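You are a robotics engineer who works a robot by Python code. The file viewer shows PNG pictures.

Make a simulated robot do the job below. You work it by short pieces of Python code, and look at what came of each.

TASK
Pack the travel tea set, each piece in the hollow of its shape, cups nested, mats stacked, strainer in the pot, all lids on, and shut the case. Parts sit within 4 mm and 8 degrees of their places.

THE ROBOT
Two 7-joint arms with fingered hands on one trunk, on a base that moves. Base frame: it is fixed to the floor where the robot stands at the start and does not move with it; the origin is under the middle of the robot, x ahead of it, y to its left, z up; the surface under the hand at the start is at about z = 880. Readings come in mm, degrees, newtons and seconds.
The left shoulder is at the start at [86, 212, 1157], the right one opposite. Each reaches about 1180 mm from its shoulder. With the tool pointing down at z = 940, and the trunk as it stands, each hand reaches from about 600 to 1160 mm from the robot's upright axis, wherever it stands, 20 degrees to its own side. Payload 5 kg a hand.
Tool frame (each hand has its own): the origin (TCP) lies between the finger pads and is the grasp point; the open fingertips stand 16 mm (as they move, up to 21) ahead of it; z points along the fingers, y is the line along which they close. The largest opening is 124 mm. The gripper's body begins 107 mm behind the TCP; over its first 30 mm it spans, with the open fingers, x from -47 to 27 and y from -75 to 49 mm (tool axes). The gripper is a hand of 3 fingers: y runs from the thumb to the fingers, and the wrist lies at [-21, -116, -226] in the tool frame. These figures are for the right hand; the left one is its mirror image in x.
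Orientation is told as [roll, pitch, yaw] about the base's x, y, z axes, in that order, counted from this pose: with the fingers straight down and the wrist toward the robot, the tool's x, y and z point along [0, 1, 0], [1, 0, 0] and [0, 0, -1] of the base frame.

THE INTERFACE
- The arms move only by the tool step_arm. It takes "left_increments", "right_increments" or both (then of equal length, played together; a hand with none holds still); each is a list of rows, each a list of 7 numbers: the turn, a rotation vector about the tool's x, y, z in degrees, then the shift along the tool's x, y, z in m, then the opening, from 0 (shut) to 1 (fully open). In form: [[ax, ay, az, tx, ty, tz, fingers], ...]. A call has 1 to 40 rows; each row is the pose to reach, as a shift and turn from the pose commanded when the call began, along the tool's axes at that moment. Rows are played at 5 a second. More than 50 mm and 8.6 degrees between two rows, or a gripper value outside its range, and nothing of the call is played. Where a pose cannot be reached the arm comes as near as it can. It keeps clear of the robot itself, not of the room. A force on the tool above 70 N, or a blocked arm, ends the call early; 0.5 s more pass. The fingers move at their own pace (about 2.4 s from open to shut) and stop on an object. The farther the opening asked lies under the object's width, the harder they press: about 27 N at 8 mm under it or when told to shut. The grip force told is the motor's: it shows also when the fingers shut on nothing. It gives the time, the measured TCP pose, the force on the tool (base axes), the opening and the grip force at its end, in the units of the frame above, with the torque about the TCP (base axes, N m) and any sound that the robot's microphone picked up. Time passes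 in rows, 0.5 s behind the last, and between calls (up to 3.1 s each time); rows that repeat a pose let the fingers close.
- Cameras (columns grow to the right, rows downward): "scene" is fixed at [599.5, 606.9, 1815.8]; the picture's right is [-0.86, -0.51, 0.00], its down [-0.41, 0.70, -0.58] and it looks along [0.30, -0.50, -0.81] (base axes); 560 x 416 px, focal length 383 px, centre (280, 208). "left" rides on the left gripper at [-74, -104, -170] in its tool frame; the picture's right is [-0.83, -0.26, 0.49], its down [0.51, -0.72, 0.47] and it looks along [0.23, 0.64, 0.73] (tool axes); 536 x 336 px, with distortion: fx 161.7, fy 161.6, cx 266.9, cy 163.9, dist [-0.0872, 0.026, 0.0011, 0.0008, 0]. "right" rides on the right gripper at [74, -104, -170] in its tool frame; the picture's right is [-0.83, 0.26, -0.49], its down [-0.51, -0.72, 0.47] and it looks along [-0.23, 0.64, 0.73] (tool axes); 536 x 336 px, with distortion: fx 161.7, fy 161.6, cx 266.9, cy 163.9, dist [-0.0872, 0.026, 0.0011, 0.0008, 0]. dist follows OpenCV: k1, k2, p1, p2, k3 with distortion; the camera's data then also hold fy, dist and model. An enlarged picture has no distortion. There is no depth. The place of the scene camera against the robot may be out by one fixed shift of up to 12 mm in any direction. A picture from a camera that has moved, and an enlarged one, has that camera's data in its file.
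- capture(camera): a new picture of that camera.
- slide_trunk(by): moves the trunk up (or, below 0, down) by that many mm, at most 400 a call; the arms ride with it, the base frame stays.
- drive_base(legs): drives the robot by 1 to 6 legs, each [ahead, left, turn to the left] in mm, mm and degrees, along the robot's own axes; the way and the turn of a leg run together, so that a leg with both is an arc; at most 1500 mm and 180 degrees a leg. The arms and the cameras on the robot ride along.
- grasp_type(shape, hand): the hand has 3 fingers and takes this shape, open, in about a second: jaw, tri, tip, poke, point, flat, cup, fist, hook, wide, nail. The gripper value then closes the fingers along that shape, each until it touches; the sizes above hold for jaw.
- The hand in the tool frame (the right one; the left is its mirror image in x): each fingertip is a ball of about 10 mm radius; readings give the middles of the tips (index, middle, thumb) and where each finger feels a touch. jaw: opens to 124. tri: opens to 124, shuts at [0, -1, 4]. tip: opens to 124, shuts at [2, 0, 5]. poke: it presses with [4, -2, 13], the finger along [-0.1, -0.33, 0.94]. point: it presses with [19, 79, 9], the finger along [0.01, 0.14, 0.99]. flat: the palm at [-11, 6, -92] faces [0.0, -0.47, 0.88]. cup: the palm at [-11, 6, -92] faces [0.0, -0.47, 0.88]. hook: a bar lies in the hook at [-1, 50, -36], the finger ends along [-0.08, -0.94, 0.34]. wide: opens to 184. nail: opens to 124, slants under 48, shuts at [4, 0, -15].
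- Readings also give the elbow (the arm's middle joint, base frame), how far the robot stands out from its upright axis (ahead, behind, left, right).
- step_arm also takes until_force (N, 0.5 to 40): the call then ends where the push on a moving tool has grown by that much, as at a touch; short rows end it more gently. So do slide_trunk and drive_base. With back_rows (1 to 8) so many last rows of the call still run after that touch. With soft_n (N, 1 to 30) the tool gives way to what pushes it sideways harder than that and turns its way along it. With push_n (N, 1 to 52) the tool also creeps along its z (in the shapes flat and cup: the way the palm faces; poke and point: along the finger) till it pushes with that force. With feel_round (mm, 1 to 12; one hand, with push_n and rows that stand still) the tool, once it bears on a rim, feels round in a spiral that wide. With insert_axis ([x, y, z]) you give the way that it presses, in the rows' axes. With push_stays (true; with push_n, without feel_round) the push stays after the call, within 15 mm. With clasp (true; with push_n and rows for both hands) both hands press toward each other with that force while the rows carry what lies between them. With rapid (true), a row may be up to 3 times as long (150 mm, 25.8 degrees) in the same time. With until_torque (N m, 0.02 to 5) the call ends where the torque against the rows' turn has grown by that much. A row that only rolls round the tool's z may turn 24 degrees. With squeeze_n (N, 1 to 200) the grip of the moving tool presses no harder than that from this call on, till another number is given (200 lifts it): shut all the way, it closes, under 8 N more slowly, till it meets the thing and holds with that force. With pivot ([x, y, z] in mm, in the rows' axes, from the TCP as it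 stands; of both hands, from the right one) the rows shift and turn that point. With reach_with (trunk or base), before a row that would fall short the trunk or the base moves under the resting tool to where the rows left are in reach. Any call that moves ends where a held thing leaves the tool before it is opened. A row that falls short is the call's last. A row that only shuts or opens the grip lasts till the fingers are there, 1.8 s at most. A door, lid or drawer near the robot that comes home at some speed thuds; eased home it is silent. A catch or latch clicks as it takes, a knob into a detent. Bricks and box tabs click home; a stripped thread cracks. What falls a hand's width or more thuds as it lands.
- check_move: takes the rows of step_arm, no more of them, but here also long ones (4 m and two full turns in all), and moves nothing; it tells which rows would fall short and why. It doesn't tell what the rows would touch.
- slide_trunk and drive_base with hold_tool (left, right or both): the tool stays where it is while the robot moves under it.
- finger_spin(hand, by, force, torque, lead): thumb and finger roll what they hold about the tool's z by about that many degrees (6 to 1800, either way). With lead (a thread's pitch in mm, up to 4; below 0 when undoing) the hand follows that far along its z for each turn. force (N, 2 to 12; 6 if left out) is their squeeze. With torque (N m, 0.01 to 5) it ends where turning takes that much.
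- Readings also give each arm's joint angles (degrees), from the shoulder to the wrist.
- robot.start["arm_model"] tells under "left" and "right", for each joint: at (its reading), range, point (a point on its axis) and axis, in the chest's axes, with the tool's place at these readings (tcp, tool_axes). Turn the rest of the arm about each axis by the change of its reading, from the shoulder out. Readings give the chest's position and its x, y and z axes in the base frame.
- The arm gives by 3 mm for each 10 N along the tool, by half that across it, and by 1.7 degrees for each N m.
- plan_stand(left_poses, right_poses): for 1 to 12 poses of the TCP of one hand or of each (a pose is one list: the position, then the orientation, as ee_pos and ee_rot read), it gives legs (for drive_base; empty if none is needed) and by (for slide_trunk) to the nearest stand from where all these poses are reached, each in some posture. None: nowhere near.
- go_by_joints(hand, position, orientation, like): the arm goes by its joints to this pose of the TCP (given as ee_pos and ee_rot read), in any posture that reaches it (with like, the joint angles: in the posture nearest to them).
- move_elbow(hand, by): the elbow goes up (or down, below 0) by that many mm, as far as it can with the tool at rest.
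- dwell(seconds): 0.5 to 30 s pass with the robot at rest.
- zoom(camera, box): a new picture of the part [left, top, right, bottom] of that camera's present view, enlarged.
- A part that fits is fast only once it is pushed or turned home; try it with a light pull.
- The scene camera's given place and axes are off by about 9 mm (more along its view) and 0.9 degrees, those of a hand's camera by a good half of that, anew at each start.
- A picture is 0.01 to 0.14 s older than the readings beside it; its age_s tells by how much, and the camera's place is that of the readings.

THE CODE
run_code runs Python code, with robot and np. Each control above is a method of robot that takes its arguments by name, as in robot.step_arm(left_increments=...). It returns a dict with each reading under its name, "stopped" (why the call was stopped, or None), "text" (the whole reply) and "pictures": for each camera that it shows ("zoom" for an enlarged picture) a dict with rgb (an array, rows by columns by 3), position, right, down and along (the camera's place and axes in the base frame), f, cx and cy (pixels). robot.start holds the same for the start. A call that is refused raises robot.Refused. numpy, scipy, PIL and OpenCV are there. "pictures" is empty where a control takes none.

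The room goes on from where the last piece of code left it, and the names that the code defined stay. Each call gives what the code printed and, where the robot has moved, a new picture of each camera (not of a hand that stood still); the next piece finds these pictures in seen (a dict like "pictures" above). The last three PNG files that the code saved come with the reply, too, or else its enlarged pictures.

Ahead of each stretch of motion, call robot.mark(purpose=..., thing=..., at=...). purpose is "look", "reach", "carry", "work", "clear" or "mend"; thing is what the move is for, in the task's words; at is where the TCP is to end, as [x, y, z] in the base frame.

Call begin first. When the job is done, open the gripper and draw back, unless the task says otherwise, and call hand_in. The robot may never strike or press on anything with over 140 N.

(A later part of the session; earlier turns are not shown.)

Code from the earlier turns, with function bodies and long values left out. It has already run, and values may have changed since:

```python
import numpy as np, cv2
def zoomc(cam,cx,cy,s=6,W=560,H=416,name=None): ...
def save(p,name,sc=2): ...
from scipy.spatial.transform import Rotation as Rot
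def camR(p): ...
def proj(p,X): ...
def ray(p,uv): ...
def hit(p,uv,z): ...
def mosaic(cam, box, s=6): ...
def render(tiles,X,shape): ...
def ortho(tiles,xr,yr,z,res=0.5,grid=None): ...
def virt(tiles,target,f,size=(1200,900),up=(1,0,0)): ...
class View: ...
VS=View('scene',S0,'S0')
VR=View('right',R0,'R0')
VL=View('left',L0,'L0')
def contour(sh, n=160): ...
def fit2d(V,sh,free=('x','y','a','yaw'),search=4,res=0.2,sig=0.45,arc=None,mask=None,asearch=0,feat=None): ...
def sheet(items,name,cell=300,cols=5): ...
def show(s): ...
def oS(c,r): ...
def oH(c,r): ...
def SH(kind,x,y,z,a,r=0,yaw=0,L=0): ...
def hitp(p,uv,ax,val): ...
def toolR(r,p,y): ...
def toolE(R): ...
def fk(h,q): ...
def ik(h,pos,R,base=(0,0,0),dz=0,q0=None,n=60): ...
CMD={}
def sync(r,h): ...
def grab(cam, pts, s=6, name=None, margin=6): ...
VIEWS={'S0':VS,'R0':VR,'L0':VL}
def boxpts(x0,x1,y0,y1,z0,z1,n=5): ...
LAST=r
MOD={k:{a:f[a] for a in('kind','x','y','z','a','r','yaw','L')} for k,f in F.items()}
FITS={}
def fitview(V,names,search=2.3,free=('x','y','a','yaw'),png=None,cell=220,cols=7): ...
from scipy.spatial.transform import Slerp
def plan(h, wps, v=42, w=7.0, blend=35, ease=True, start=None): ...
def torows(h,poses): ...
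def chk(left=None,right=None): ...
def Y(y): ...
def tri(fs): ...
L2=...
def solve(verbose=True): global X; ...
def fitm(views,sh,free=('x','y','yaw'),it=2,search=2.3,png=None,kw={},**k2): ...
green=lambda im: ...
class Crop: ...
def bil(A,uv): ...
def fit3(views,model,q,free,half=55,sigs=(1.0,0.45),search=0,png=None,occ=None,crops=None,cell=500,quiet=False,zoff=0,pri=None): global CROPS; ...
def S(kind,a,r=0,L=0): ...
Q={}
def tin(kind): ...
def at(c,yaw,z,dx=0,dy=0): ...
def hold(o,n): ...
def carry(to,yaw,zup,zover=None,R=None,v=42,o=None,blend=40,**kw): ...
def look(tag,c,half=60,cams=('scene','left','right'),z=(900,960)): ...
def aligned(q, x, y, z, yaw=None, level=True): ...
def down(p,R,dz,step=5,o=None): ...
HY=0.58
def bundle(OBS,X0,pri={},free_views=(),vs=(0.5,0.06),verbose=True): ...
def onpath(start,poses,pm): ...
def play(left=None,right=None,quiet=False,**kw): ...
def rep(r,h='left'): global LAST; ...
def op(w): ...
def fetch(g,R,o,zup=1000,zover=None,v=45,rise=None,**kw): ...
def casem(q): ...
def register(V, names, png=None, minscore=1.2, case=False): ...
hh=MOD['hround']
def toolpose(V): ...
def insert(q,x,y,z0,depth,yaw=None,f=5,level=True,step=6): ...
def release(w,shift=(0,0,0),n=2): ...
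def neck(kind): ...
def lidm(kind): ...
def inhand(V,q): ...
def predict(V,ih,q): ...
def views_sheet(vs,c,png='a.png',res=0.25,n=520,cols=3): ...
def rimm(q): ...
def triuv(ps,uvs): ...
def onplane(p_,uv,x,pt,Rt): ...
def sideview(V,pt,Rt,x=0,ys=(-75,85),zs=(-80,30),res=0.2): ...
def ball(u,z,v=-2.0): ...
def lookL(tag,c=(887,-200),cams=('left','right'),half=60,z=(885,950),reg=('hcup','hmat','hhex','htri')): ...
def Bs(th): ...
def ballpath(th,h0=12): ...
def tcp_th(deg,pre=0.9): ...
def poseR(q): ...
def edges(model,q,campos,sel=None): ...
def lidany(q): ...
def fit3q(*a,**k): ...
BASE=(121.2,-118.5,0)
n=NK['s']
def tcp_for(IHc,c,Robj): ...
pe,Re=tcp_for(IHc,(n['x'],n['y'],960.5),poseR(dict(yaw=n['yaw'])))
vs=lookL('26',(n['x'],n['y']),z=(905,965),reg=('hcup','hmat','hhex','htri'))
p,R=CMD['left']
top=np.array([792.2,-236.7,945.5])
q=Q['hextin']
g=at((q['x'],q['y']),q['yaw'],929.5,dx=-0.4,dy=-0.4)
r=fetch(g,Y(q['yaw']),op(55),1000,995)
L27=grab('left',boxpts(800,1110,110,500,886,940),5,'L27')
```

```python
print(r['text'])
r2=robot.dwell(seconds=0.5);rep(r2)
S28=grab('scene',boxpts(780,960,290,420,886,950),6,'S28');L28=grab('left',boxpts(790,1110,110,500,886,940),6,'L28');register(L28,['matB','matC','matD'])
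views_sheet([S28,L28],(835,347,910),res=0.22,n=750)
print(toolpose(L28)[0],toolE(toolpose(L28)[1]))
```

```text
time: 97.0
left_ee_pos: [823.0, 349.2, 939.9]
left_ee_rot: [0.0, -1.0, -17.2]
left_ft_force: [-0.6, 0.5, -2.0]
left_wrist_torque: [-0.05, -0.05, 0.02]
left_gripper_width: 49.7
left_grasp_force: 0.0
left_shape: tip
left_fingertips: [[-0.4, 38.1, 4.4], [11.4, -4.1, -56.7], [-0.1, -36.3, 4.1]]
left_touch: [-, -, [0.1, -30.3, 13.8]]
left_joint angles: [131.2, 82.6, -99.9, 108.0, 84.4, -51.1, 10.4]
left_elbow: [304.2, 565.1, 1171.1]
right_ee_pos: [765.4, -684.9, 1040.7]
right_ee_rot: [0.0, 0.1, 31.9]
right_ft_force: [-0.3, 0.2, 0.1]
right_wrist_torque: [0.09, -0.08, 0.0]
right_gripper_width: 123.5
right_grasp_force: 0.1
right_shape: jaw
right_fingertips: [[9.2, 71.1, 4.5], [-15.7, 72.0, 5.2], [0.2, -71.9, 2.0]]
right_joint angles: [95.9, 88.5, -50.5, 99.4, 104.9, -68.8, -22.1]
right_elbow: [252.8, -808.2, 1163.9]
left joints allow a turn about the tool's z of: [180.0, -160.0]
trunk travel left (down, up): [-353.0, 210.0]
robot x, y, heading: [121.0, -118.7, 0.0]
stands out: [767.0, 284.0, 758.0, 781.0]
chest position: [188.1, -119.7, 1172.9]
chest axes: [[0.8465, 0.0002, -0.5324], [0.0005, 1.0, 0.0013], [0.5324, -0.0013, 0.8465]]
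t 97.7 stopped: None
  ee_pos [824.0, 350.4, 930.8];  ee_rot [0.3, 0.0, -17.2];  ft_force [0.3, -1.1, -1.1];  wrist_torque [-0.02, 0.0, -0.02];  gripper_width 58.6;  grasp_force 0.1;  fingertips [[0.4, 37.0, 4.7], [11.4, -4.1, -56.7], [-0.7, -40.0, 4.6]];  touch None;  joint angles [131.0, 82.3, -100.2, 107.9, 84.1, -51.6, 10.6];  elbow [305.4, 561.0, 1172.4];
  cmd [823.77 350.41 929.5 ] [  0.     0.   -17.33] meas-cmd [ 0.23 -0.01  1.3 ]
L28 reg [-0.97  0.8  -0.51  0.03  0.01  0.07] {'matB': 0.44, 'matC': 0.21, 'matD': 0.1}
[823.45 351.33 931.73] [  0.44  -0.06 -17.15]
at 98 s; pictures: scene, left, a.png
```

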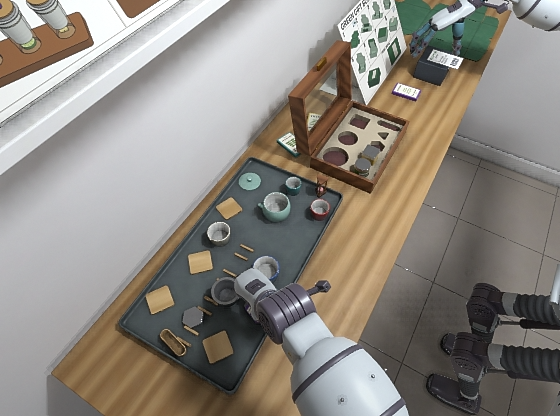

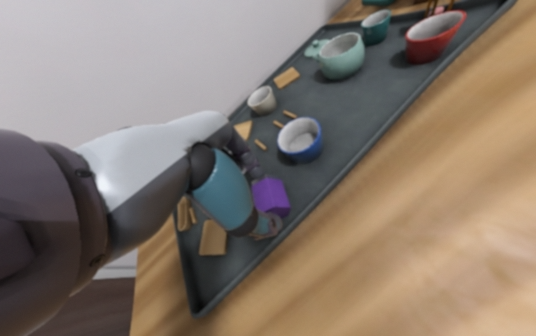

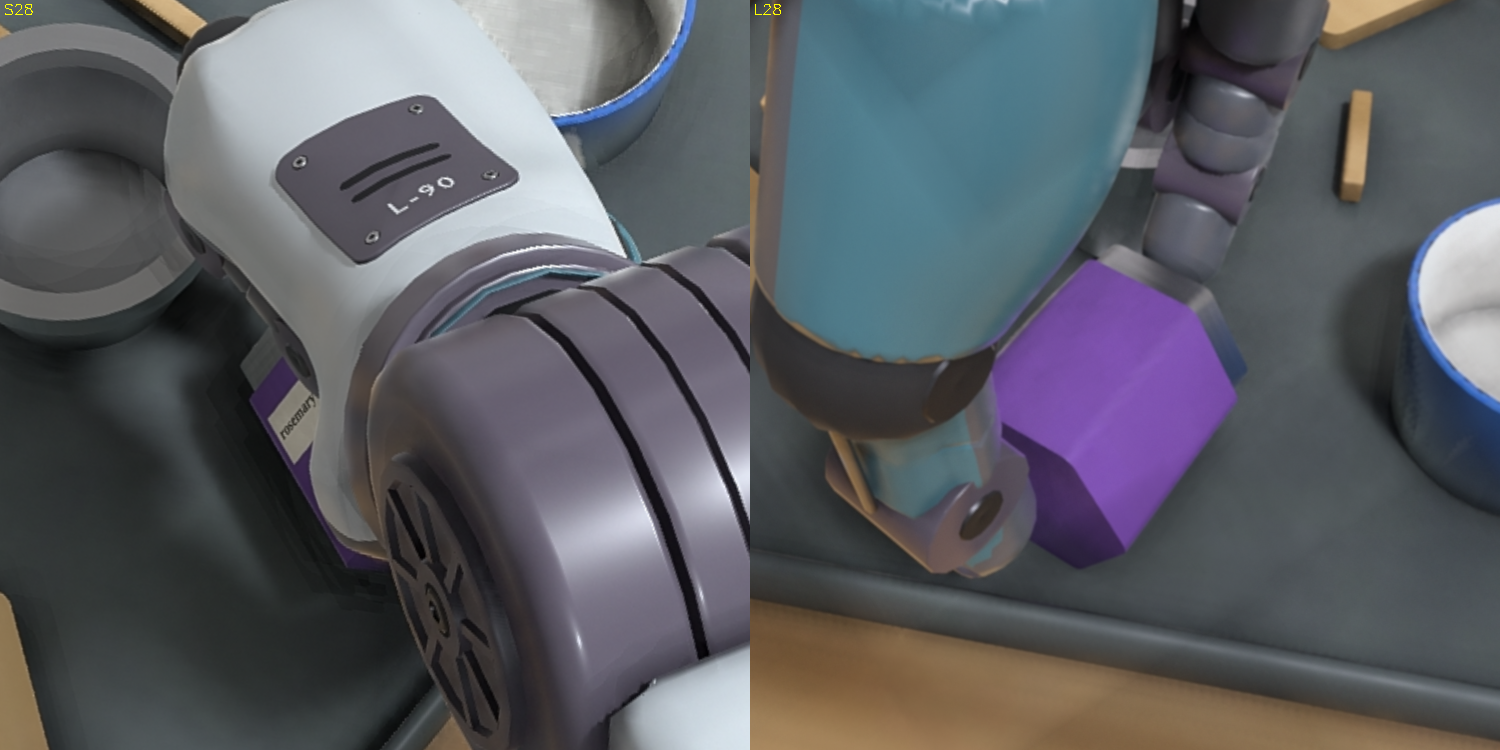

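```python
def tinany(kind,q0):
    a,r_,an,rn=q0['a'],q0['r'],q0['an'],q0['rn']
    return lambda q:[('dn',S(kind,a,r_),0),('front',S(kind,an,rn),43.6),('sil',S(kind,a,r_),[(a,1),(a,42)]),('up',S(kind,an,rn),52)]
HEXM=tinany(6,Q['hextin'])
Rly=np.array([[0,0,1],[0,1,0],[-1,0,0.]])  # tin axis along +x, a face down
cr=[Crop(V,(830,347,908),60) for V in(S28,L28)]
res_=[]
for yw in(-28,-20,-12):
    for x0 in(798,804,810):
        qq=fit3(None,HEXM,dict(x=x0,y=355,z=909.1,yaw=yw,rx=0,ry=0,R0=Rly),['x','y','yaw'],crops=cr,sigs=(2.0,1.2,0.5),quiet=True)
        P,T,k=edges(HEXM,qq,cr[1].p['position']);uv=cr[1].pr(P);g_=bil(cr[1].grad(0.5),uv);res_.append((np.log1p(np.linalg.norm(g_,axis=1)/1.5).mean(),qq))
res_.sort(key=lambda t:-t[0]);print([(round(s,2),round(q['x'],1),round(q['y'],1),round(q['yaw'],1)) for s,q in res_])
LY=fit3q(None,HEXM,res_[0][1],['x','y','z','yaw','rx','ry'],crops=cr,sigs=(0.6,0.45),png='a.png',cell=700)
fitview(S28,['strainer']);print({k:round(FITS[('S28','strainer')][k]-MOD['strainer'][k],1) for k in 'xy'})
```

```text
[(np.float64(1.38), 802.6, 360.4, -20.1), (np.float64(1.38), 802.6, 360.4, -20.1), (np.float64(1.38), 802.6, 360.4, -20.1), (np.float64(1.38), 802.6, 360.4, -20.1), (np.float64(1.38), 802.6, 360.4, -20.1), (np.float64(1.38), 802.6, 360.4, -20.1), (np.float64(1.38), 802.6, 360.4, -20.1), (np.float64(1.38), 802.6, 360.4, -20.1), (np.float64(1.38), 802.6, 360.4, -20.1)]
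  fit {'x': 802.82, 'y': 360.23, 'z': 908.52, 'yaw': -20.15, 'rx': -1.47, 'ry': -0.28}
{'x': np.float64(-0.0), 'y': np.float64(-0.0)}
at 98 s; pictures: a.png
```

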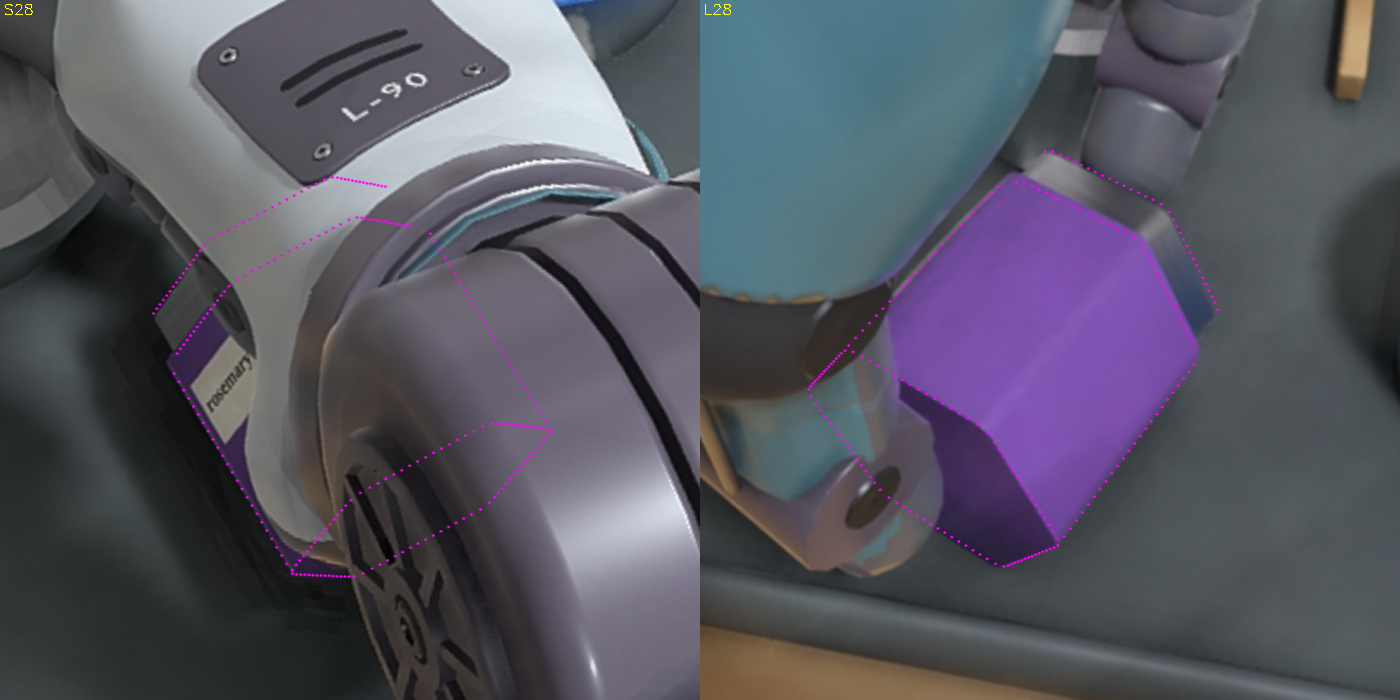

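```python
LY.update(x=802.7,y=360.3,z=909.1,rx=0,ry=0);ax_=poseR(LY)[:,2];print(ax_)
pin=np.array([802.7,360.3,909.1])+ax_*37
qn=LAST['left_joint angles'];p,R=CMD['left']
for yw,sg in((-110.15,-1),(69.85,1)):
    for tl in(25,35,45):
        Rp=toolR(sg*tl,0,yw);Rq_=toolR(sg*(tl-90),0,yw);assert -Rp[:,2]@ax_>0
        g=pin-Rp@[-0.4,-0.4,4.3];g2=np.array([830,350,886.6+37])-Rq_@[-0.4,-0.4,4.3]
        qq,e,m_,W=ik('left',g,Rp,BASE,q0=qn,n=200);q2,e2,m2,W2=ik('left',g2,Rq_,BASE,q0=qq,n=200)
        print(yw,tl,qq.round(),'e%.1f m%.0f'%(e,m_.min()),W[3].round(),W[5].round(),'|',q2.round(),'e%.1f m%.0f'%(e2,m2.min()),W2[3].round(),W2[5].round())
```

```text
[ 0.94 -0.34  0.  ]
-110.15 25 [ 125.   49. -103.   56.  131. -111.  -91.] e0.0 m4 [ 548.  431. 1166.] [ 987.  416. 1108.] | [  37.   56.   14.   99.  117.  -71. -133.] e0.0 m39 [263. 496. 903.] [ 683.  527. 1040.]
-110.15 35 [ 127.   42. -115.   48.  137. -115.  -92.] e15.7 m0 [ 584.  390. 1175.] [1018.  404. 1085.] | [  42.   75.   -6.   98.  130.  -62. -133.] e0.0 m34 [ 265.  554. 1036.] [ 705.  519. 1073.]
-110.15 45 [ 127.   34. -129.   36.  145. -115.  -95.] e73.9 m0 [ 622.  335. 1168.] [1047.  396. 1058.] | [  68.   80.  -35.   96.  132.  -64. -126.] e0.0 m32 [ 292.  561. 1091.] [ 732.  509. 1101.]
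69.85 25 [ 140.   53. -118.   95.   70. -108.   99.] e0.0 m7 [ 515.  454. 1235.] [ 870.  213. 1127.] | [ 75.  89. -65. 128.  -2. -58. 172.] e0.0 m0 [ 249.  571. 1135.] [ 586.  317. 1001.]
69.85 35 [ 141.   46. -124.   89.   75. -110.   94.] e0.0 m5 [ 547.  419. 1251.] [ 905.  200. 1110.] | [ 85.  88. -69. 128.  13. -62. 156.] e0.0 m16 [ 256.  570. 1136.] [ 602.  311. 1038.]
69.85 45 [ 141.   40. -130.   83.   79. -113.   88.] e0.0 m2 [ 576.  383. 1259.] [ 936.  189. 1087.] | [ 90.  86. -69. 127.  26. -68. 143.] e0.0 m17 [ 273.  568. 1132.] [ 623.  303. 1071.]
at 98 s; pictures: none, as the robot has not moved
```

```python
pin=np.array([802.7,360.3,909.1])+ax_*34.5
Rp=toolR(30,0,69.85);g=pin-Rp@[-0.4,-0.4,4.3];p,R=CMD['left']
robot.mark(purpose='mend',thing='the hexagonal tin',at=g.tolist())
pre=g-Rp[:,2]*48
rows=plan('left',[(p+[0,0,45],None,None),(pre+[0,0,10],Rp,op(62)),(pre,Rp,op(62))],v=25,w=7,blend=12)
if 'every row is in reach' in chk(rows+plan('left',[(g,Rp)],start=(pre,Rp))):
    r=play(rows)
    L29=grab('left',boxpts(790,900,300,510,886,940),6,'L29');S29=grab('scene',boxpts(780,960,290,420,886,950),6,'S29');register(L29,['matD'])
    pt,Rt=toolpose(L29);print(pt,toolE(Rt))
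    LY2=fit3q([S29,L29],HEXM,LY,['x','y','z','yaw'],half=70,sigs=(0.8,0.45),png='a.png',cell=700)
```

```text
every row is in reach
left fingertips at the last pose, as now bent (base frame): [[848.0, 386.0, 910.0], [853.0, 339.0, 969.0], [822.0, 312.0, 911.0]]
t 101.5 stopped: None
  ee_pos [860.2, 341.1, 955.7];  ee_rot [30.3, -0.2, 69.9];  ft_force [-0.5, -0.2, -0.5];  wrist_torque [-0.01, -0.02, 0.03];  gripper_width 62.3;  grasp_force 0.0;  fingertips [[-0.1, 41.2, 5.0], [11.4, -4.1, -56.7], [0.7, -42.6, 4.0]];  touch None;  joint angles [141.8, 47.3, -119.1, 88.3, 73.3, -111.8, 93.3];  elbow [537.6, 422.9, 1258.6];
  cmd [859.45 339.9  954.59] [30.    0.   69.85] meas-cmd [0.75 1.2  1.11]
L29 reg [-0.44  2.02  0.03 -0.06 -0.02 -0.  ] {'matD': 0.03}
[859.82 340.87 955.85] [30.57 -0.26 70.03]
  fit {'x': 802.24, 'y': 360.43, 'z': 908.65, 'yaw': -19.71, 'rx': 0.0, 'ry': 0.0}
at 101 s; pictures: scene, left, a.png
```

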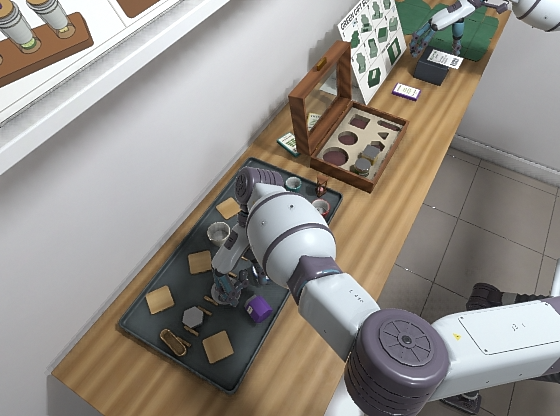

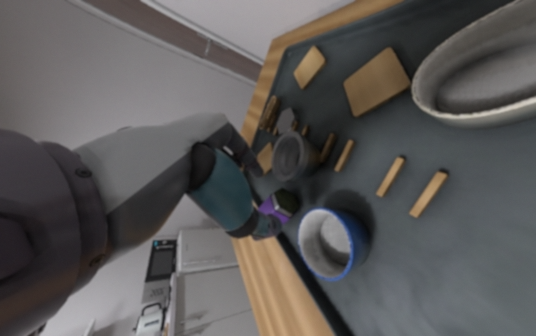

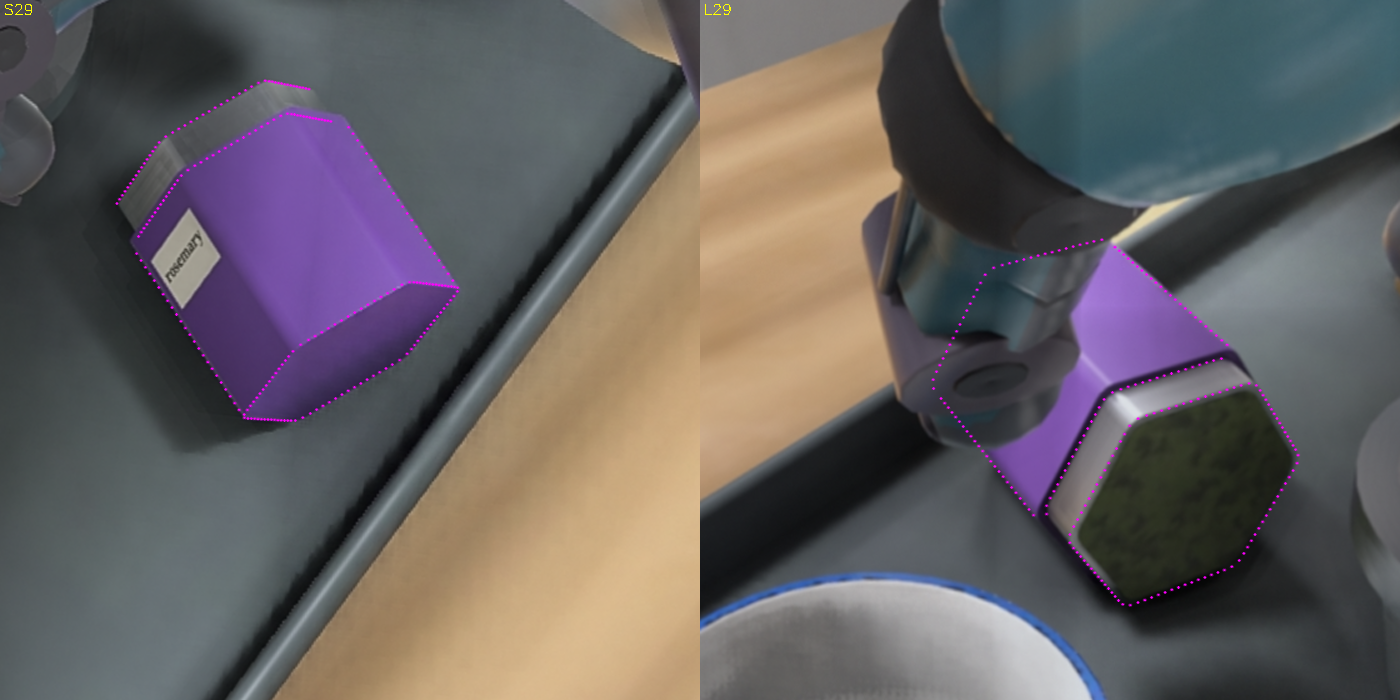

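```python
CMD['left']=(CMD['left'][0]+[0.5,1.0,1.1],CMD['left'][1])
Rp=toolR(29.6,0,69.9);pin=np.array([802.4,360.4,908.3])+ax_*34.5;g=pin-Rp@[-0.2,-0.6,4.0]
r=play(plan('left',[(g,Rp,op(62))],v=6),until_force=3.5)
if not r['stopped']:
    r=play(hold(0.0,2),squeeze_n=8)
    L30=grab('left',boxpts(790,900,300,510,886,940),6,'L30');S30=grab('scene',boxpts(780,960,290,420,886,950),6,'S30');register(L30,['matD'])
    pt,Rt=toolpose(L30);print(pt,toolE(Rt))
    LY2=fit3q([S30,L30],HEXM,LY2,['x','y','z','yaw','rx','ry'],half=70,sigs=(0.8,0.45),png='a.png',cell=700)
    for t_ in r['left_touch']:
        if t_: print('touch on tin',poseR(LY2).T@(pt+Rt@t_-[LY2[k] for k in 'xyz']))
```

```text
t 104.0 stopped: None
  ee_pos [837.9, 347.8, 912.6];  ee_rot [29.8, 0.2, 69.7];  ft_force [0.5, -0.1, -0.5];  wrist_torque [-0.02, 0.0, 0.01];  gripper_width 62.4;  grasp_force 0.1;  fingertips [[-0.1, 41.2, 5.0], [11.4, -4.1, -56.7], [0.7, -42.6, 4.0]];  touch None;  joint angles [139.9, 50.1, -120.3, 92.5, 72.1, -109.5, 96.7];  elbow [527.0, 439.9, 1238.8];
  cmd [836.69 348.46 911.88] [29.6  0.  69.9] meas-cmd [ 1.21 -0.66  0.72]
t 105.7 stopped: None
  ee_pos [838.0, 347.9, 913.0];  ee_rot [29.8, 0.2, 69.7];  ft_force [0.9, 0.2, 0.8];  wrist_torque [0.04, -0.02, -0.02];  gripper_width 44.9;  grasp_force 7.8;  fingertips [[0.7, 32.0, 4.9], [11.8, -3.4, -66.4], [0.2, -33.2, 3.3]];  touch [[-0.3, 25.1, 5.0], None, [0.4, -26.3, 4.1]];  joint angles [139.9, 50.1, -120.3, 92.5, 72.1, -109.5, 96.7];  elbow [527.0, 439.9, 1238.8];
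  cmd [836.69 348.46 911.88] [29.6  0.  69.9] meas-cmd [ 1.31 -0.56  1.12]
L30 no features
[837.84 349.43 912.04] [30.02  0.1  69.71]
  fit {'x': 802.7, 'y': 359.65, 'z': 908.26, 'yaw': -18.94, 'rx': 0.19, 'ry': 0.8}
touch on tin [ 0.2  26.88 34.91]
touch on tin [ -0.92 -24.5   33.54]
at 106 s; pictures: scene, left, a.png
```

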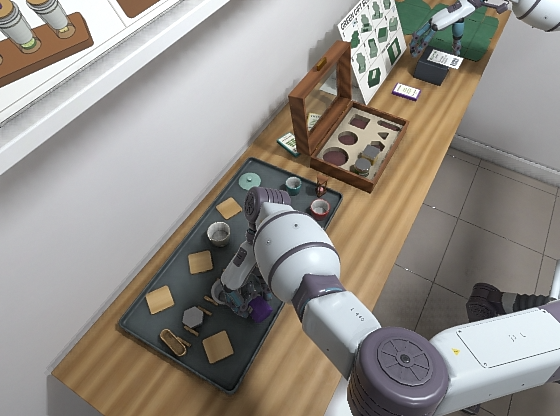

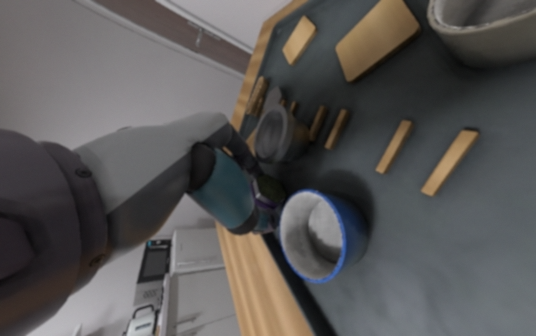

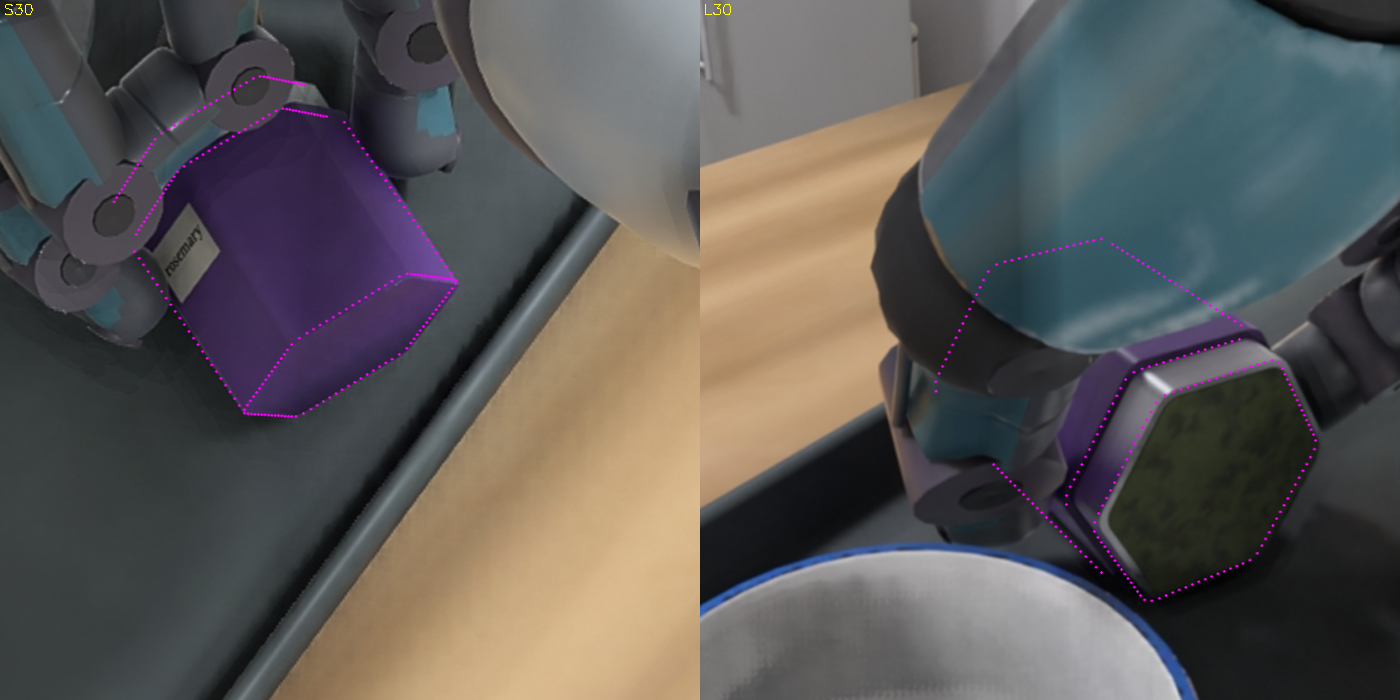

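```python
p,R=CMD['left'];Re=toolR(29.6-90,0,58);pe=np.array([828,352,931.])-Re@[0,-0.6,4.3]
mid=Slerp([0,1],Rot.from_matrix([R,Re]))
rows=plan('left',[(p+[-2,1,12],mid(0.05).as_matrix()),(np.array([830,351,941.]),mid(0.5).as_matrix()),(pe+[0,0,3],mid(0.93).as_matrix()),(pe,Re)],v=12,w=7,blend=4)
if 'every row is in reach' in chk(rows):
    r=play(rows)
    L31=grab('left',boxpts(790,900,300,510,886,950),6,'L31');S31=grab('scene',boxpts(780,960,290,420,886,950),6,'S31');register(L31,['matD','strainer'])
    pt,Rt=toolpose(L31);print(pt,toolE(Rt))
    UP=fit3q([S31,L31],HEXM,dict(x=828,y=352,z=896.5,yaw=-32,rx=0,ry=0),['x','y','z','yaw','rx','ry'],half=60,zoff=25,search=3,sigs=(1.5,0.8,0.45),png='a.png',cell=700)
```

```text
every row is in reach
left fingertips at the last pose, as now bent (base frame): [[846.0, 379.0, 931.0], [770.0, 384.0, 956.0], [810.0, 324.0, 931.0]]
t 109.2 stopped: None
  ee_pos [825.1, 352.7, 932.7];  ee_rot [-60.4, -0.1, 57.9];  ft_force [-0.3, 0.7, -0.6];  wrist_torque [-0.02, -0.01, 0.01];  gripper_width 44.6;  grasp_force 7.9;  fingertips [[-1.0, 32.4, 5.5], [12.2, -2.8, -71.3], [0.2, -33.2, 3.3]];  touch [[0.0, 25.2, 5.2], None, [0.3, -25.8, 3.8]];  joint angles [130.7, 93.1, -116.4, 125.3, 7.9, -41.0, 156.5];  elbow [214.9, 571.7, 1142.5];
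  cmd [825.15 354.49 933.12] [-60.4   0.   58. ] meas-cmd [-0.05 -1.79 -0.42]
L31 reg [ 1.21  2.11 -0.18 -0.05  0.04  0.  ] {'strainer': 0.03}
[825.11 353.5  933.31] [-60.03   0.07  57.91]
  fit {'x': 828.6, 'y': 351.07, 'z': 896.94, 'yaw': -32.4, 'rx': 0.23, 'ry': -0.01}
at 109 s; pictures: scene, left, a.png
```

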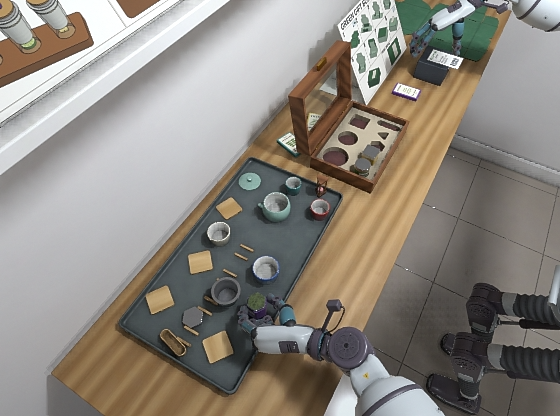

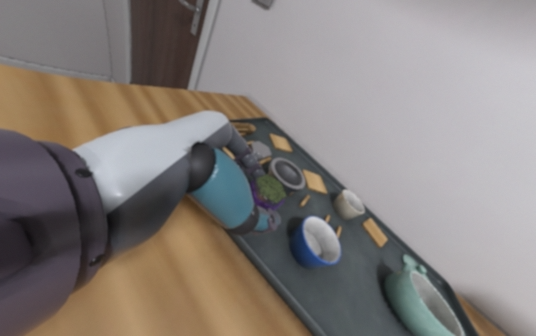

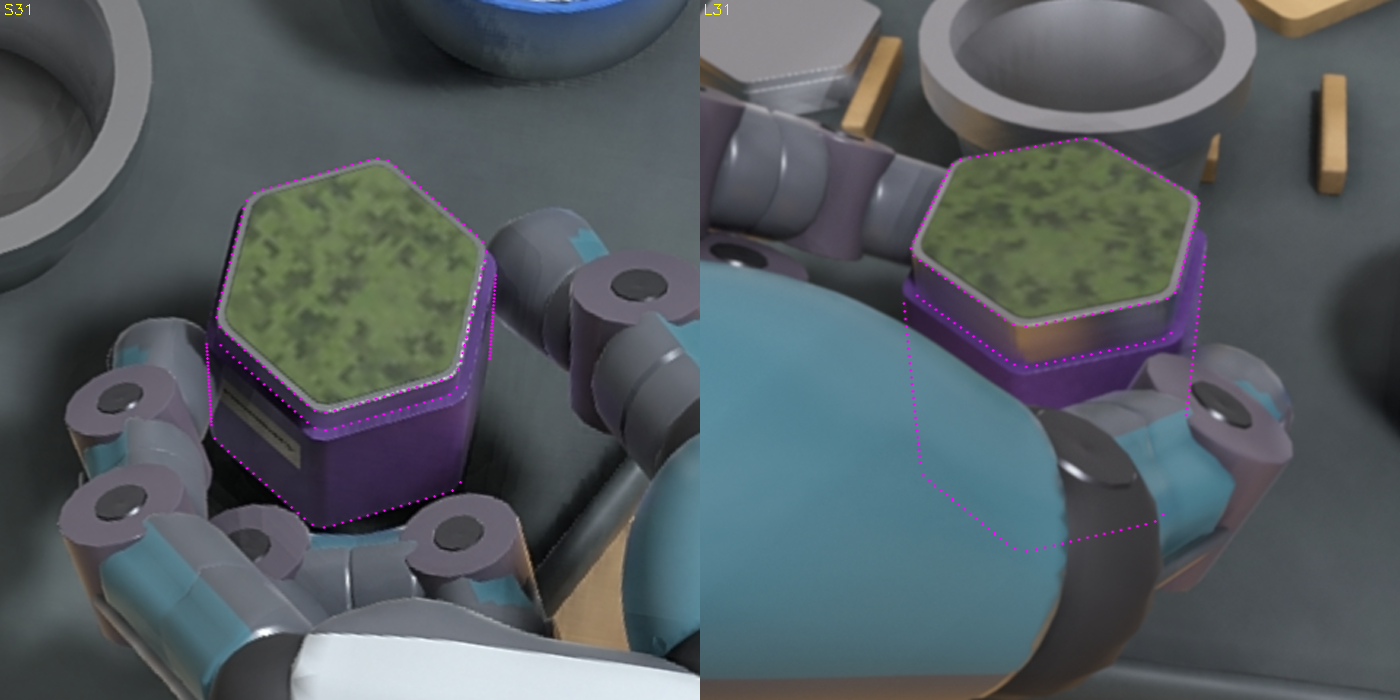

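```python
r=play(down(*CMD['left'],13.5,2.7),until_force=2.5)
r=release(62)
p,R=CMD['left'];g=at((828.6,351.1),27.6,929.5,dx=-0.4,dy=-0.4);pre=g+[0,0,35]
rows=plan('left',[(p+[-3,2,42],None,None),(pre+[0,0,10],toolR(-10,0,32),op(56)),(pre,Y(27.6),op(56))],v=20,w=7,blend=10)
if 'every row is in reach' in chk(rows):
    r=play(rows)
    L32=grab('left',boxpts(790,1100,110,400,886,950),6,'L32');S32=grab('scene',boxpts(780,960,290,420,886,950),6,'S32');register(L32,['matB','matC','strainer'])
    pt,Rt=toolpose(L32);print(pt,toolE(Rt))
    UP=fit3q([S32,L32],HEXM,dict(UP,z=886.6,rx=0,ry=0),['x','y','z','yaw'],half=60,zoff=25,search=1.5,sigs=(1.0,0.45),png='a.png',cell=600)
```

```text
t 110.9 stopped: stopped in row 5 (left hand): the force on the tool changed by as much as was asked; the commanded pose now lies on the row's line, as far along as the tool got
  ee_pos [826.3, 354.1, 921.8];  ee_rot [-60.4, -0.1, 57.9];  ft_force [0.7, -0.4, 0.7];  wrist_torque [0.0, -0.03, 0.03];  gripper_width 44.2;  grasp_force 7.8;  fingertips [[-1.0, 32.4, 5.5], [12.2, -2.8, -71.3], [-1.4, -35.0, 4.0]];  touch [[-1.3, 25.4, 4.4], None, [-1.2, -25.7, 3.6]];  joint angles [129.6, 92.6, -116.9, 124.8, 5.5, -40.8, 158.7];  elbow [217.3, 572.4, 1143.1];
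  cmd [825.15 354.49 921.8 ] [-60.4   0.   58. ] meas-cmd [ 1.15 -0.39  0.  ]
t 112.6 stopped: None
  ee_pos [826.4, 354.1, 921.6];  ee_rot [-60.4, 0.0, 57.9];  ft_force [0.4, 0.5, 0.1];  wrist_torque [-0.01, -0.01, 0.03];  gripper_width 63.3;  grasp_force 0.0;  fingertips [[-0.3, 41.1, 4.4], [12.7, -5.4, -56.9], [0.4, -43.3, 4.4]];  touch None;  joint angles [129.6, 92.6, -116.9, 124.8, 5.6, -40.8, 158.7];  elbow [217.3, 572.4, 1143.1];
  cmd [825.15 354.49 921.8 ] [-60.4   0.   58. ] meas-cmd [ 1.25 -0.39 -0.2 ]
every row is in reach
left fingertips at the last pose, as now bent (base frame): [[865.0, 370.0, 960.0], [819.0, 359.0, 1022.0], [791.0, 332.0, 961.0]]
t 115.7 stopped: None
  ee_pos [828.5, 350.0, 965.1];  ee_rot [0.2, 0.0, 27.8];  ft_force [0.2, 0.2, 1.1];  wrist_torque [0.03, 0.02, -0.02];  gripper_width 57.9;  grasp_force 0.1;  fingertips [[-0.4, 37.8, 5.4], [12.7, -5.4, -56.9], [0.3, -40.1, 4.0]];  touch None;  joint angles [137.6, 77.5, -103.1, 114.8, 59.4, -75.3, 69.1];  elbow [341.4, 552.2, 1187.7];
  cmd [828.77 351.64 964.5 ] [ 0.   0.  27.6] meas-cmd [-0.27 -1.64  0.6 ]
L32 reg [-0.62  0.47 -0.85 -0.01  0.02  0.01] {'matB': 0.06, 'matC': 0.02, 'strainer': 0.07}
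[827.58 351.17 965.83] [ 0.37 -0.03 27.69]
  fit {'x': 829.06, 'y': 350.73, 'z': 887.04, 'yaw': -31.19, 'rx': 0.0, 'ry': 0.0}
at 116 s; pictures: scene, left, a.png
```

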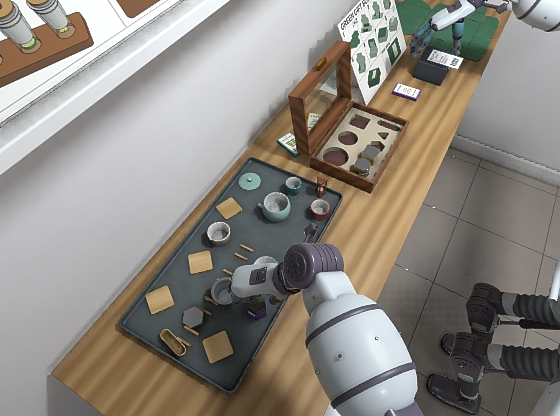

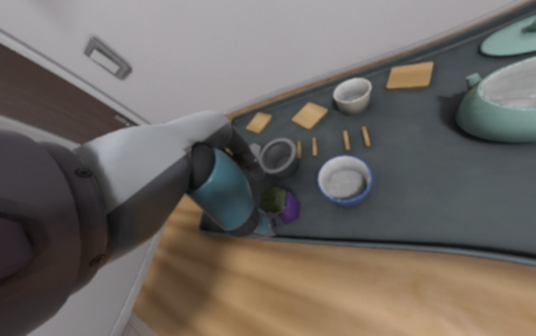

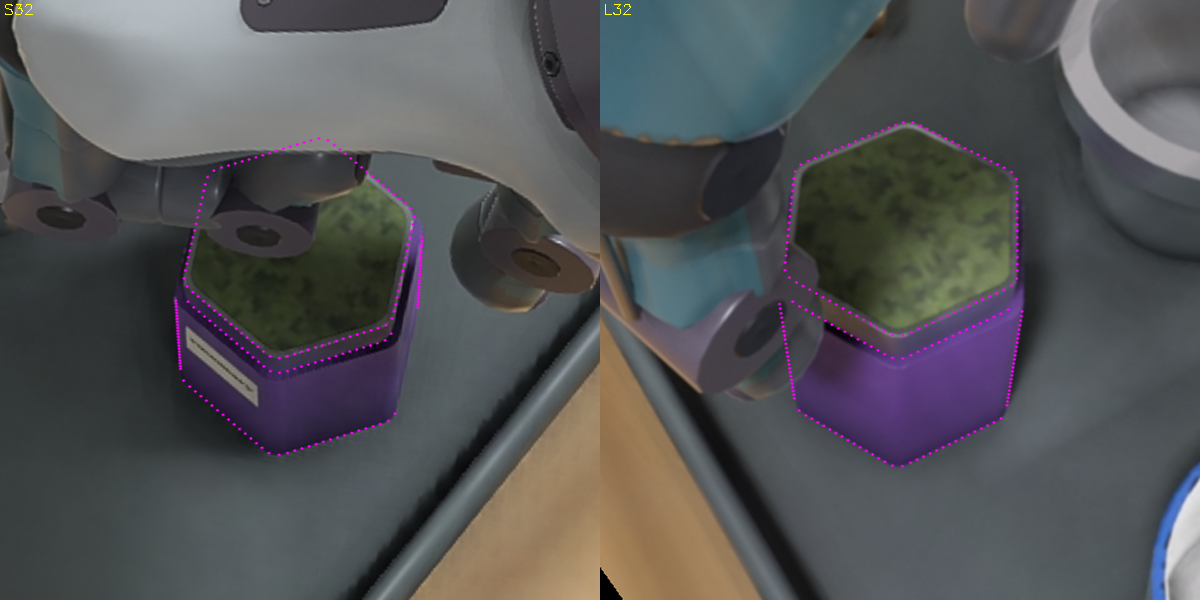

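```python
def recal(V,wv=0.6):
    # blend the camera's and the readings' word on where the resting hand is into my commanded pose
    pt,Rt=toolpose(V);p,R=CMD['left'];est=wv*pt+(1-wv)*np.array(V.rd['left_ee_pos']);CMD['left']=(p+0.7*(est-p),R);print('  recal',CMD['left'][0]-p)
recal(L32)
gy=UP['yaw']+60;g=at((UP['x'],UP['y']),gy,928,dx=-0.2,dy=-0.8)
robot.mark(purpose='reach',thing='the hexagonal tin',at=g.tolist())
r=play(plan('left',[(g,Y(gy))],v=12))
r=play(hold(0.0,2),squeeze_n=12)
assert 38<r['left_gripper_width']<46
hh=MOD['hhex'];g=at((hh['x'],hh['y']),HY,908.1+6+41.4,dx=-0.2,dy=-0.8)
robot.mark(purpose='carry',thing='the hexagonal tin',at=(g-[0,0,26]).tolist())
r=carry(g,HY,1020,1015,v=40,blend=30)
vs=lookL('33',(hh['x'],hh['y']),z=(905,975),reg=('hcup','hmat','htri','hscoop'))
q=fit3(vs,tin(6),dict(Q['hextin'],x=hh['x'],y=hh['y'],z=914,yaw=HY,rx=0,ry=0,h=52.2,hs=43.7),['x','y','z','yaw','rx','ry'],zoff=25,half=48,search=3,png='a.png',cell=700)
print(hh['x'],hh['y'])
```

```text
recal [-0.58 -0.66  0.73]
t 117.0 stopped: None
  ee_pos [830.5, 351.2, 927.8];  ee_rot [0.1, 0.1, 28.4];  ft_force [-0.4, 0.4, 0.3];  wrist_torque [0.01, 0.03, -0.01];  gripper_width 57.9;  grasp_force 0.0;  fingertips [[-0.4, 37.8, 5.4], [12.7, -5.4, -56.9], [0.3, -40.1, 4.0]];  touch None;  joint angles [134.0, 77.2, -103.7, 114.7, 56.3, -73.1, 72.0];  elbow [345.8, 551.7, 1179.0];
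  cmd [829.67 351.29 928.  ] [ 0.    0.   28.81] meas-cmd [ 0.83 -0.09 -0.2 ]
t 118.7 stopped: None
  ee_pos [830.4, 351.2, 927.8];  ee_rot [0.1, 0.1, 28.4];  ft_force [0.0, -0.4, -0.3];  wrist_torque [-0.01, 0.0, -0.02];  gripper_width 36.8;  grasp_force 12.2;  fingertips [[-0.6, 27.7, 5.3], [12.8, -4.9, -66.1], [-0.3, -32.2, 3.9]];  touch [[-1.8, 20.4, 4.7], None, [0.1, -24.9, 3.8]];  joint angles [134.0, 77.2, -103.7, 114.7, 56.3, -73.1, 72.0];  elbow [345.8, 551.7, 1179.0];
  cmd [829.67 351.29 928.  ] [ 0.    0.   28.81] meas-cmd [ 0.73 -0.09 -0.2 ]
Traceback (most recent call last):
  File "code66", line 10, in <module>
    assert 38<r['left_gripper_width']<46
           ^^^^^^^^^^^^^^^^^^^^^^^^^^^^^
AssertionError
at 119 s; pictures: scene, left
```

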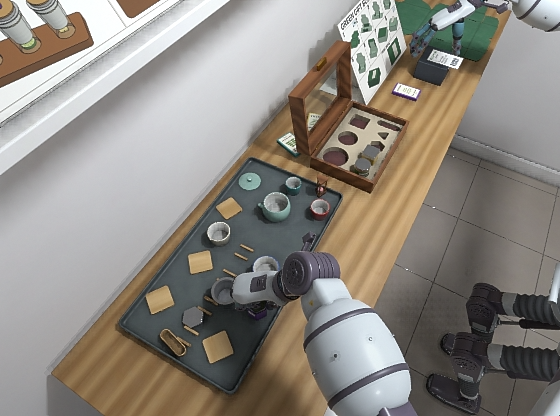

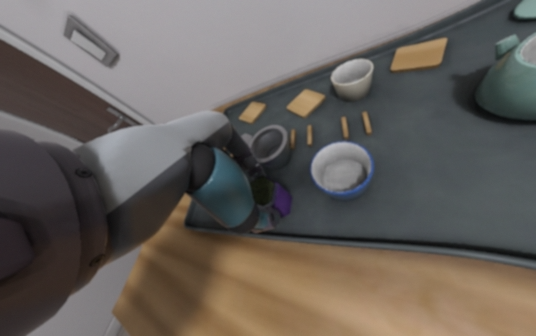

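```python
hh=MOD['hhex'];g=at((hh['x'],hh['y']),HY,908.1+6+41.4,dx=-0.5,dy=-1.6)
robot.mark(purpose='carry',thing='the hexagonal tin',at=(g-[0,0,26]).tolist())
r=carry(g,HY,1020,1015,v=40,blend=30)
vs=lookL('33',(hh['x'],hh['y']),z=(905,975),reg=('hcup','hmat','htri','hscoop'))
q=fit3(vs,tin(6),dict(Q['hextin'],x=hh['x'],y=hh['y'],z=914,yaw=HY,rx=0,ry=0,h=52.2,hs=43.7),['x','y','z','yaw','rx','ry'],zoff=25,half=48,search=3,png='a.png',cell=700)
print(hh['x'],hh['y'])
```

```text
t 123.6 stopped: None
  ee_pos [793.0, -301.5, 952.8];  ee_rot [0.2, 0.2, 0.3];  ft_force [0.2, 0.0, 0.8];  wrist_torque [0.03, -0.03, 0.0];  gripper_width 36.8;  grasp_force 11.7;  fingertips [[-0.6, 27.7, 5.3], [12.0, -3.3, -71.1], [-0.3, -32.2, 3.9]];  touch [[-1.1, 21.0, 4.2], None, [-0.2, -24.2, 3.7]];  joint angles [133.0, 12.0, -98.6, 107.7, 61.3, -85.5, 99.0];  elbow [674.0, 158.3, 1243.8];
  cmd [ 794.25 -301.36  955.5 ] [0.   0.   0.58] meas-cmd [-1.25 -0.14 -2.7 ]
L33 reg [-0.35 -0.83  0.63 -0.   -0.01 -0.01] {'hcup': 0.04, 'hmat': 0.11, 'htri': 0.04, 'hscoop': 0.14}
R33 reg [ 0.73  0.22 -0.11 -0.05  0.06  0.05] {'hcup': 0.07, 'hmat': 0.09, 'htri': 0.16, 'hscoop': 0.15}
  fit {'x': 791.49, 'y': -301.71, 'z': 911.45, 'yaw': 0.61, 'a': 22.48, 'r': 4, 'hs': 43.7, 'h': 52.2, 'an': 20.7, 'rn': 3.5, 'at': 19.4, 'rx': 1.44, 'ry': 0.35} scores [1.2  1.49]
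792.6596413305214 -301.87911985753664
at 124 s; pictures: scene, left, a.png
```

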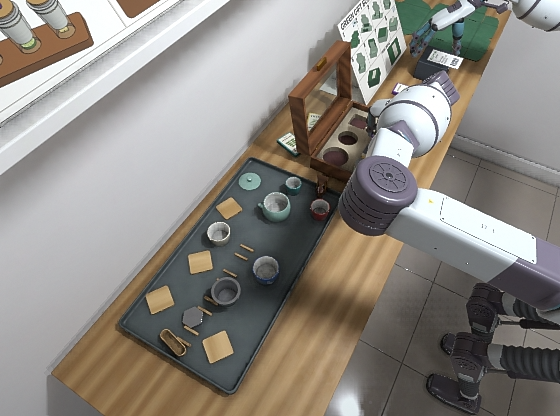

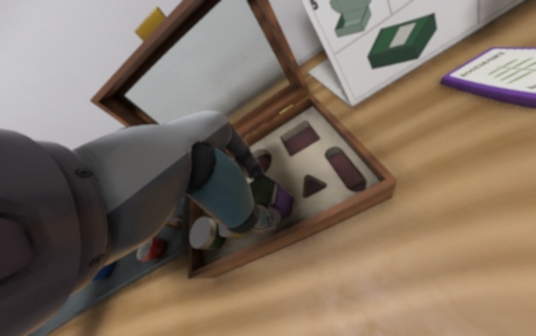

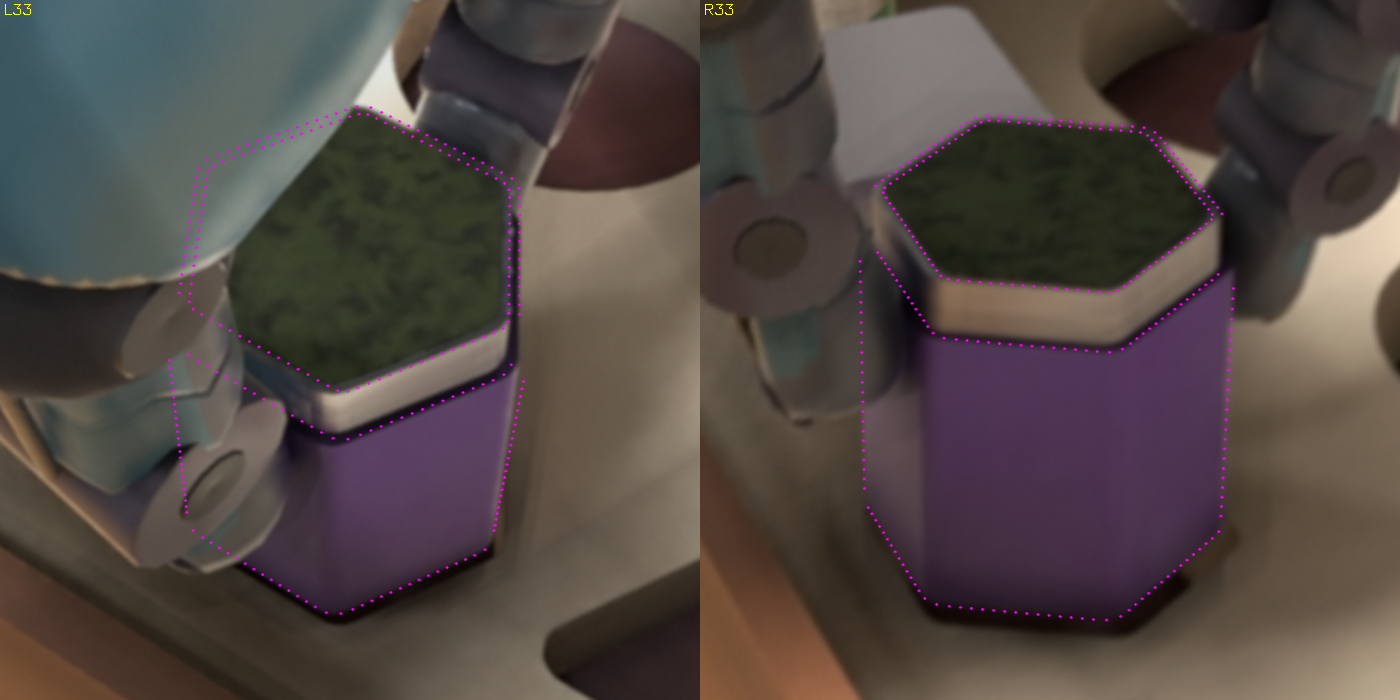

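```python
vs=lookL('34',(hh['x'],hh['y']),z=(905,975),reg=('hcup','hmat','htri','hscoop'))
print(toolpose(vs[0])[0],toolpose(VIEWS['L33'])[0])
q=fit3(vs,tin(6),q,['x','y','z','yaw','rx','ry'],zoff=25,half=48,search=3,png='a.png',cell=600)
```

```text
L34 reg [-0.33 -0.83  0.65  0.   -0.01 -0.  ] {'hcup': 0.05, 'hmat': 0.11, 'htri': 0.05, 'hscoop': 0.13}
R34 reg [ 0.74  0.23 -0.14 -0.05  0.06  0.05] {'hcup': 0.07, 'hmat': 0.09, 'htri': 0.16, 'hscoop': 0.15}
[ 792.05 -301.11  953.86] [ 792.02 -301.1   953.87]
  fit {'x': 791.55, 'y': -301.69, 'z': 911.43, 'yaw': 0.33, 'a': 22.48, 'r': 4, 'hs': 43.7, 'h': 52.2, 'an': 20.7, 'rn': 3.5, 'at': 19.4, 'rx': 1.44, 'ry': 0.28} scores [1.18 1.49]
at 124 s; pictures: a.png
```

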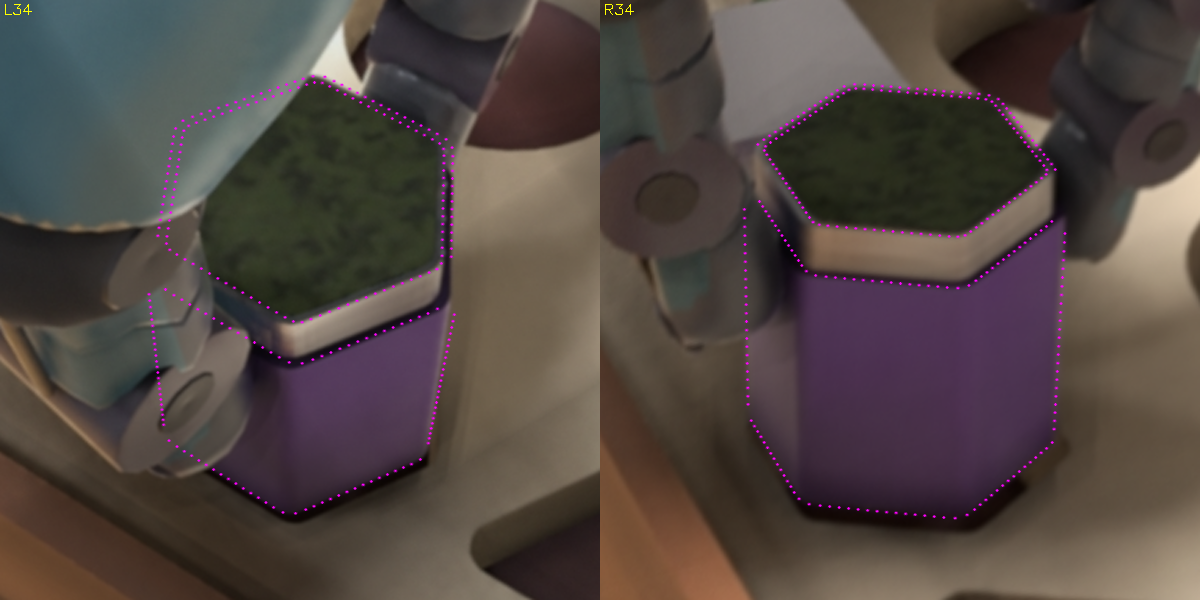

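```python
recal(vs[0]);q['rx']=1.1
r=insert(q,hh['x'],hh['y'],910.5,26,yaw=HY)
```

```text
recal [-1.28  0.07 -1.44]
t 125.8 stopped: stopped in row 7 (left hand): the force on the tool changed by as much as was asked; the commanded pose now lies on the row's line, as far along as the tool got
  ee_pos [794.7, -299.6, 930.3];  ee_rot [-0.8, -0.3, 0.7];  ft_force [-0.2, 0.0, 0.7];  wrist_torque [0.03, -0.02, 0.01];  gripper_width 37.3;  grasp_force 12.1;  fingertips [[-0.6, 27.7, 5.3], [12.0, -3.3, -71.1], [-0.3, -32.2, 3.9]];  touch [[-0.8, 20.8, 5.1], None, [-0.2, -23.0, 3.4]];  joint angles [131.4, 12.1, -99.9, 108.1, 58.7, -84.6, 101.0];  elbow [676.0, 162.1, 1228.2];
  cmd [ 793.87 -300.66  930.3 ] [-1.1  -0.27  0.83] meas-cmd [0.83 1.06 0.  ]
  piece now at z 887.7
at 126 s; pictures: scene, left
```

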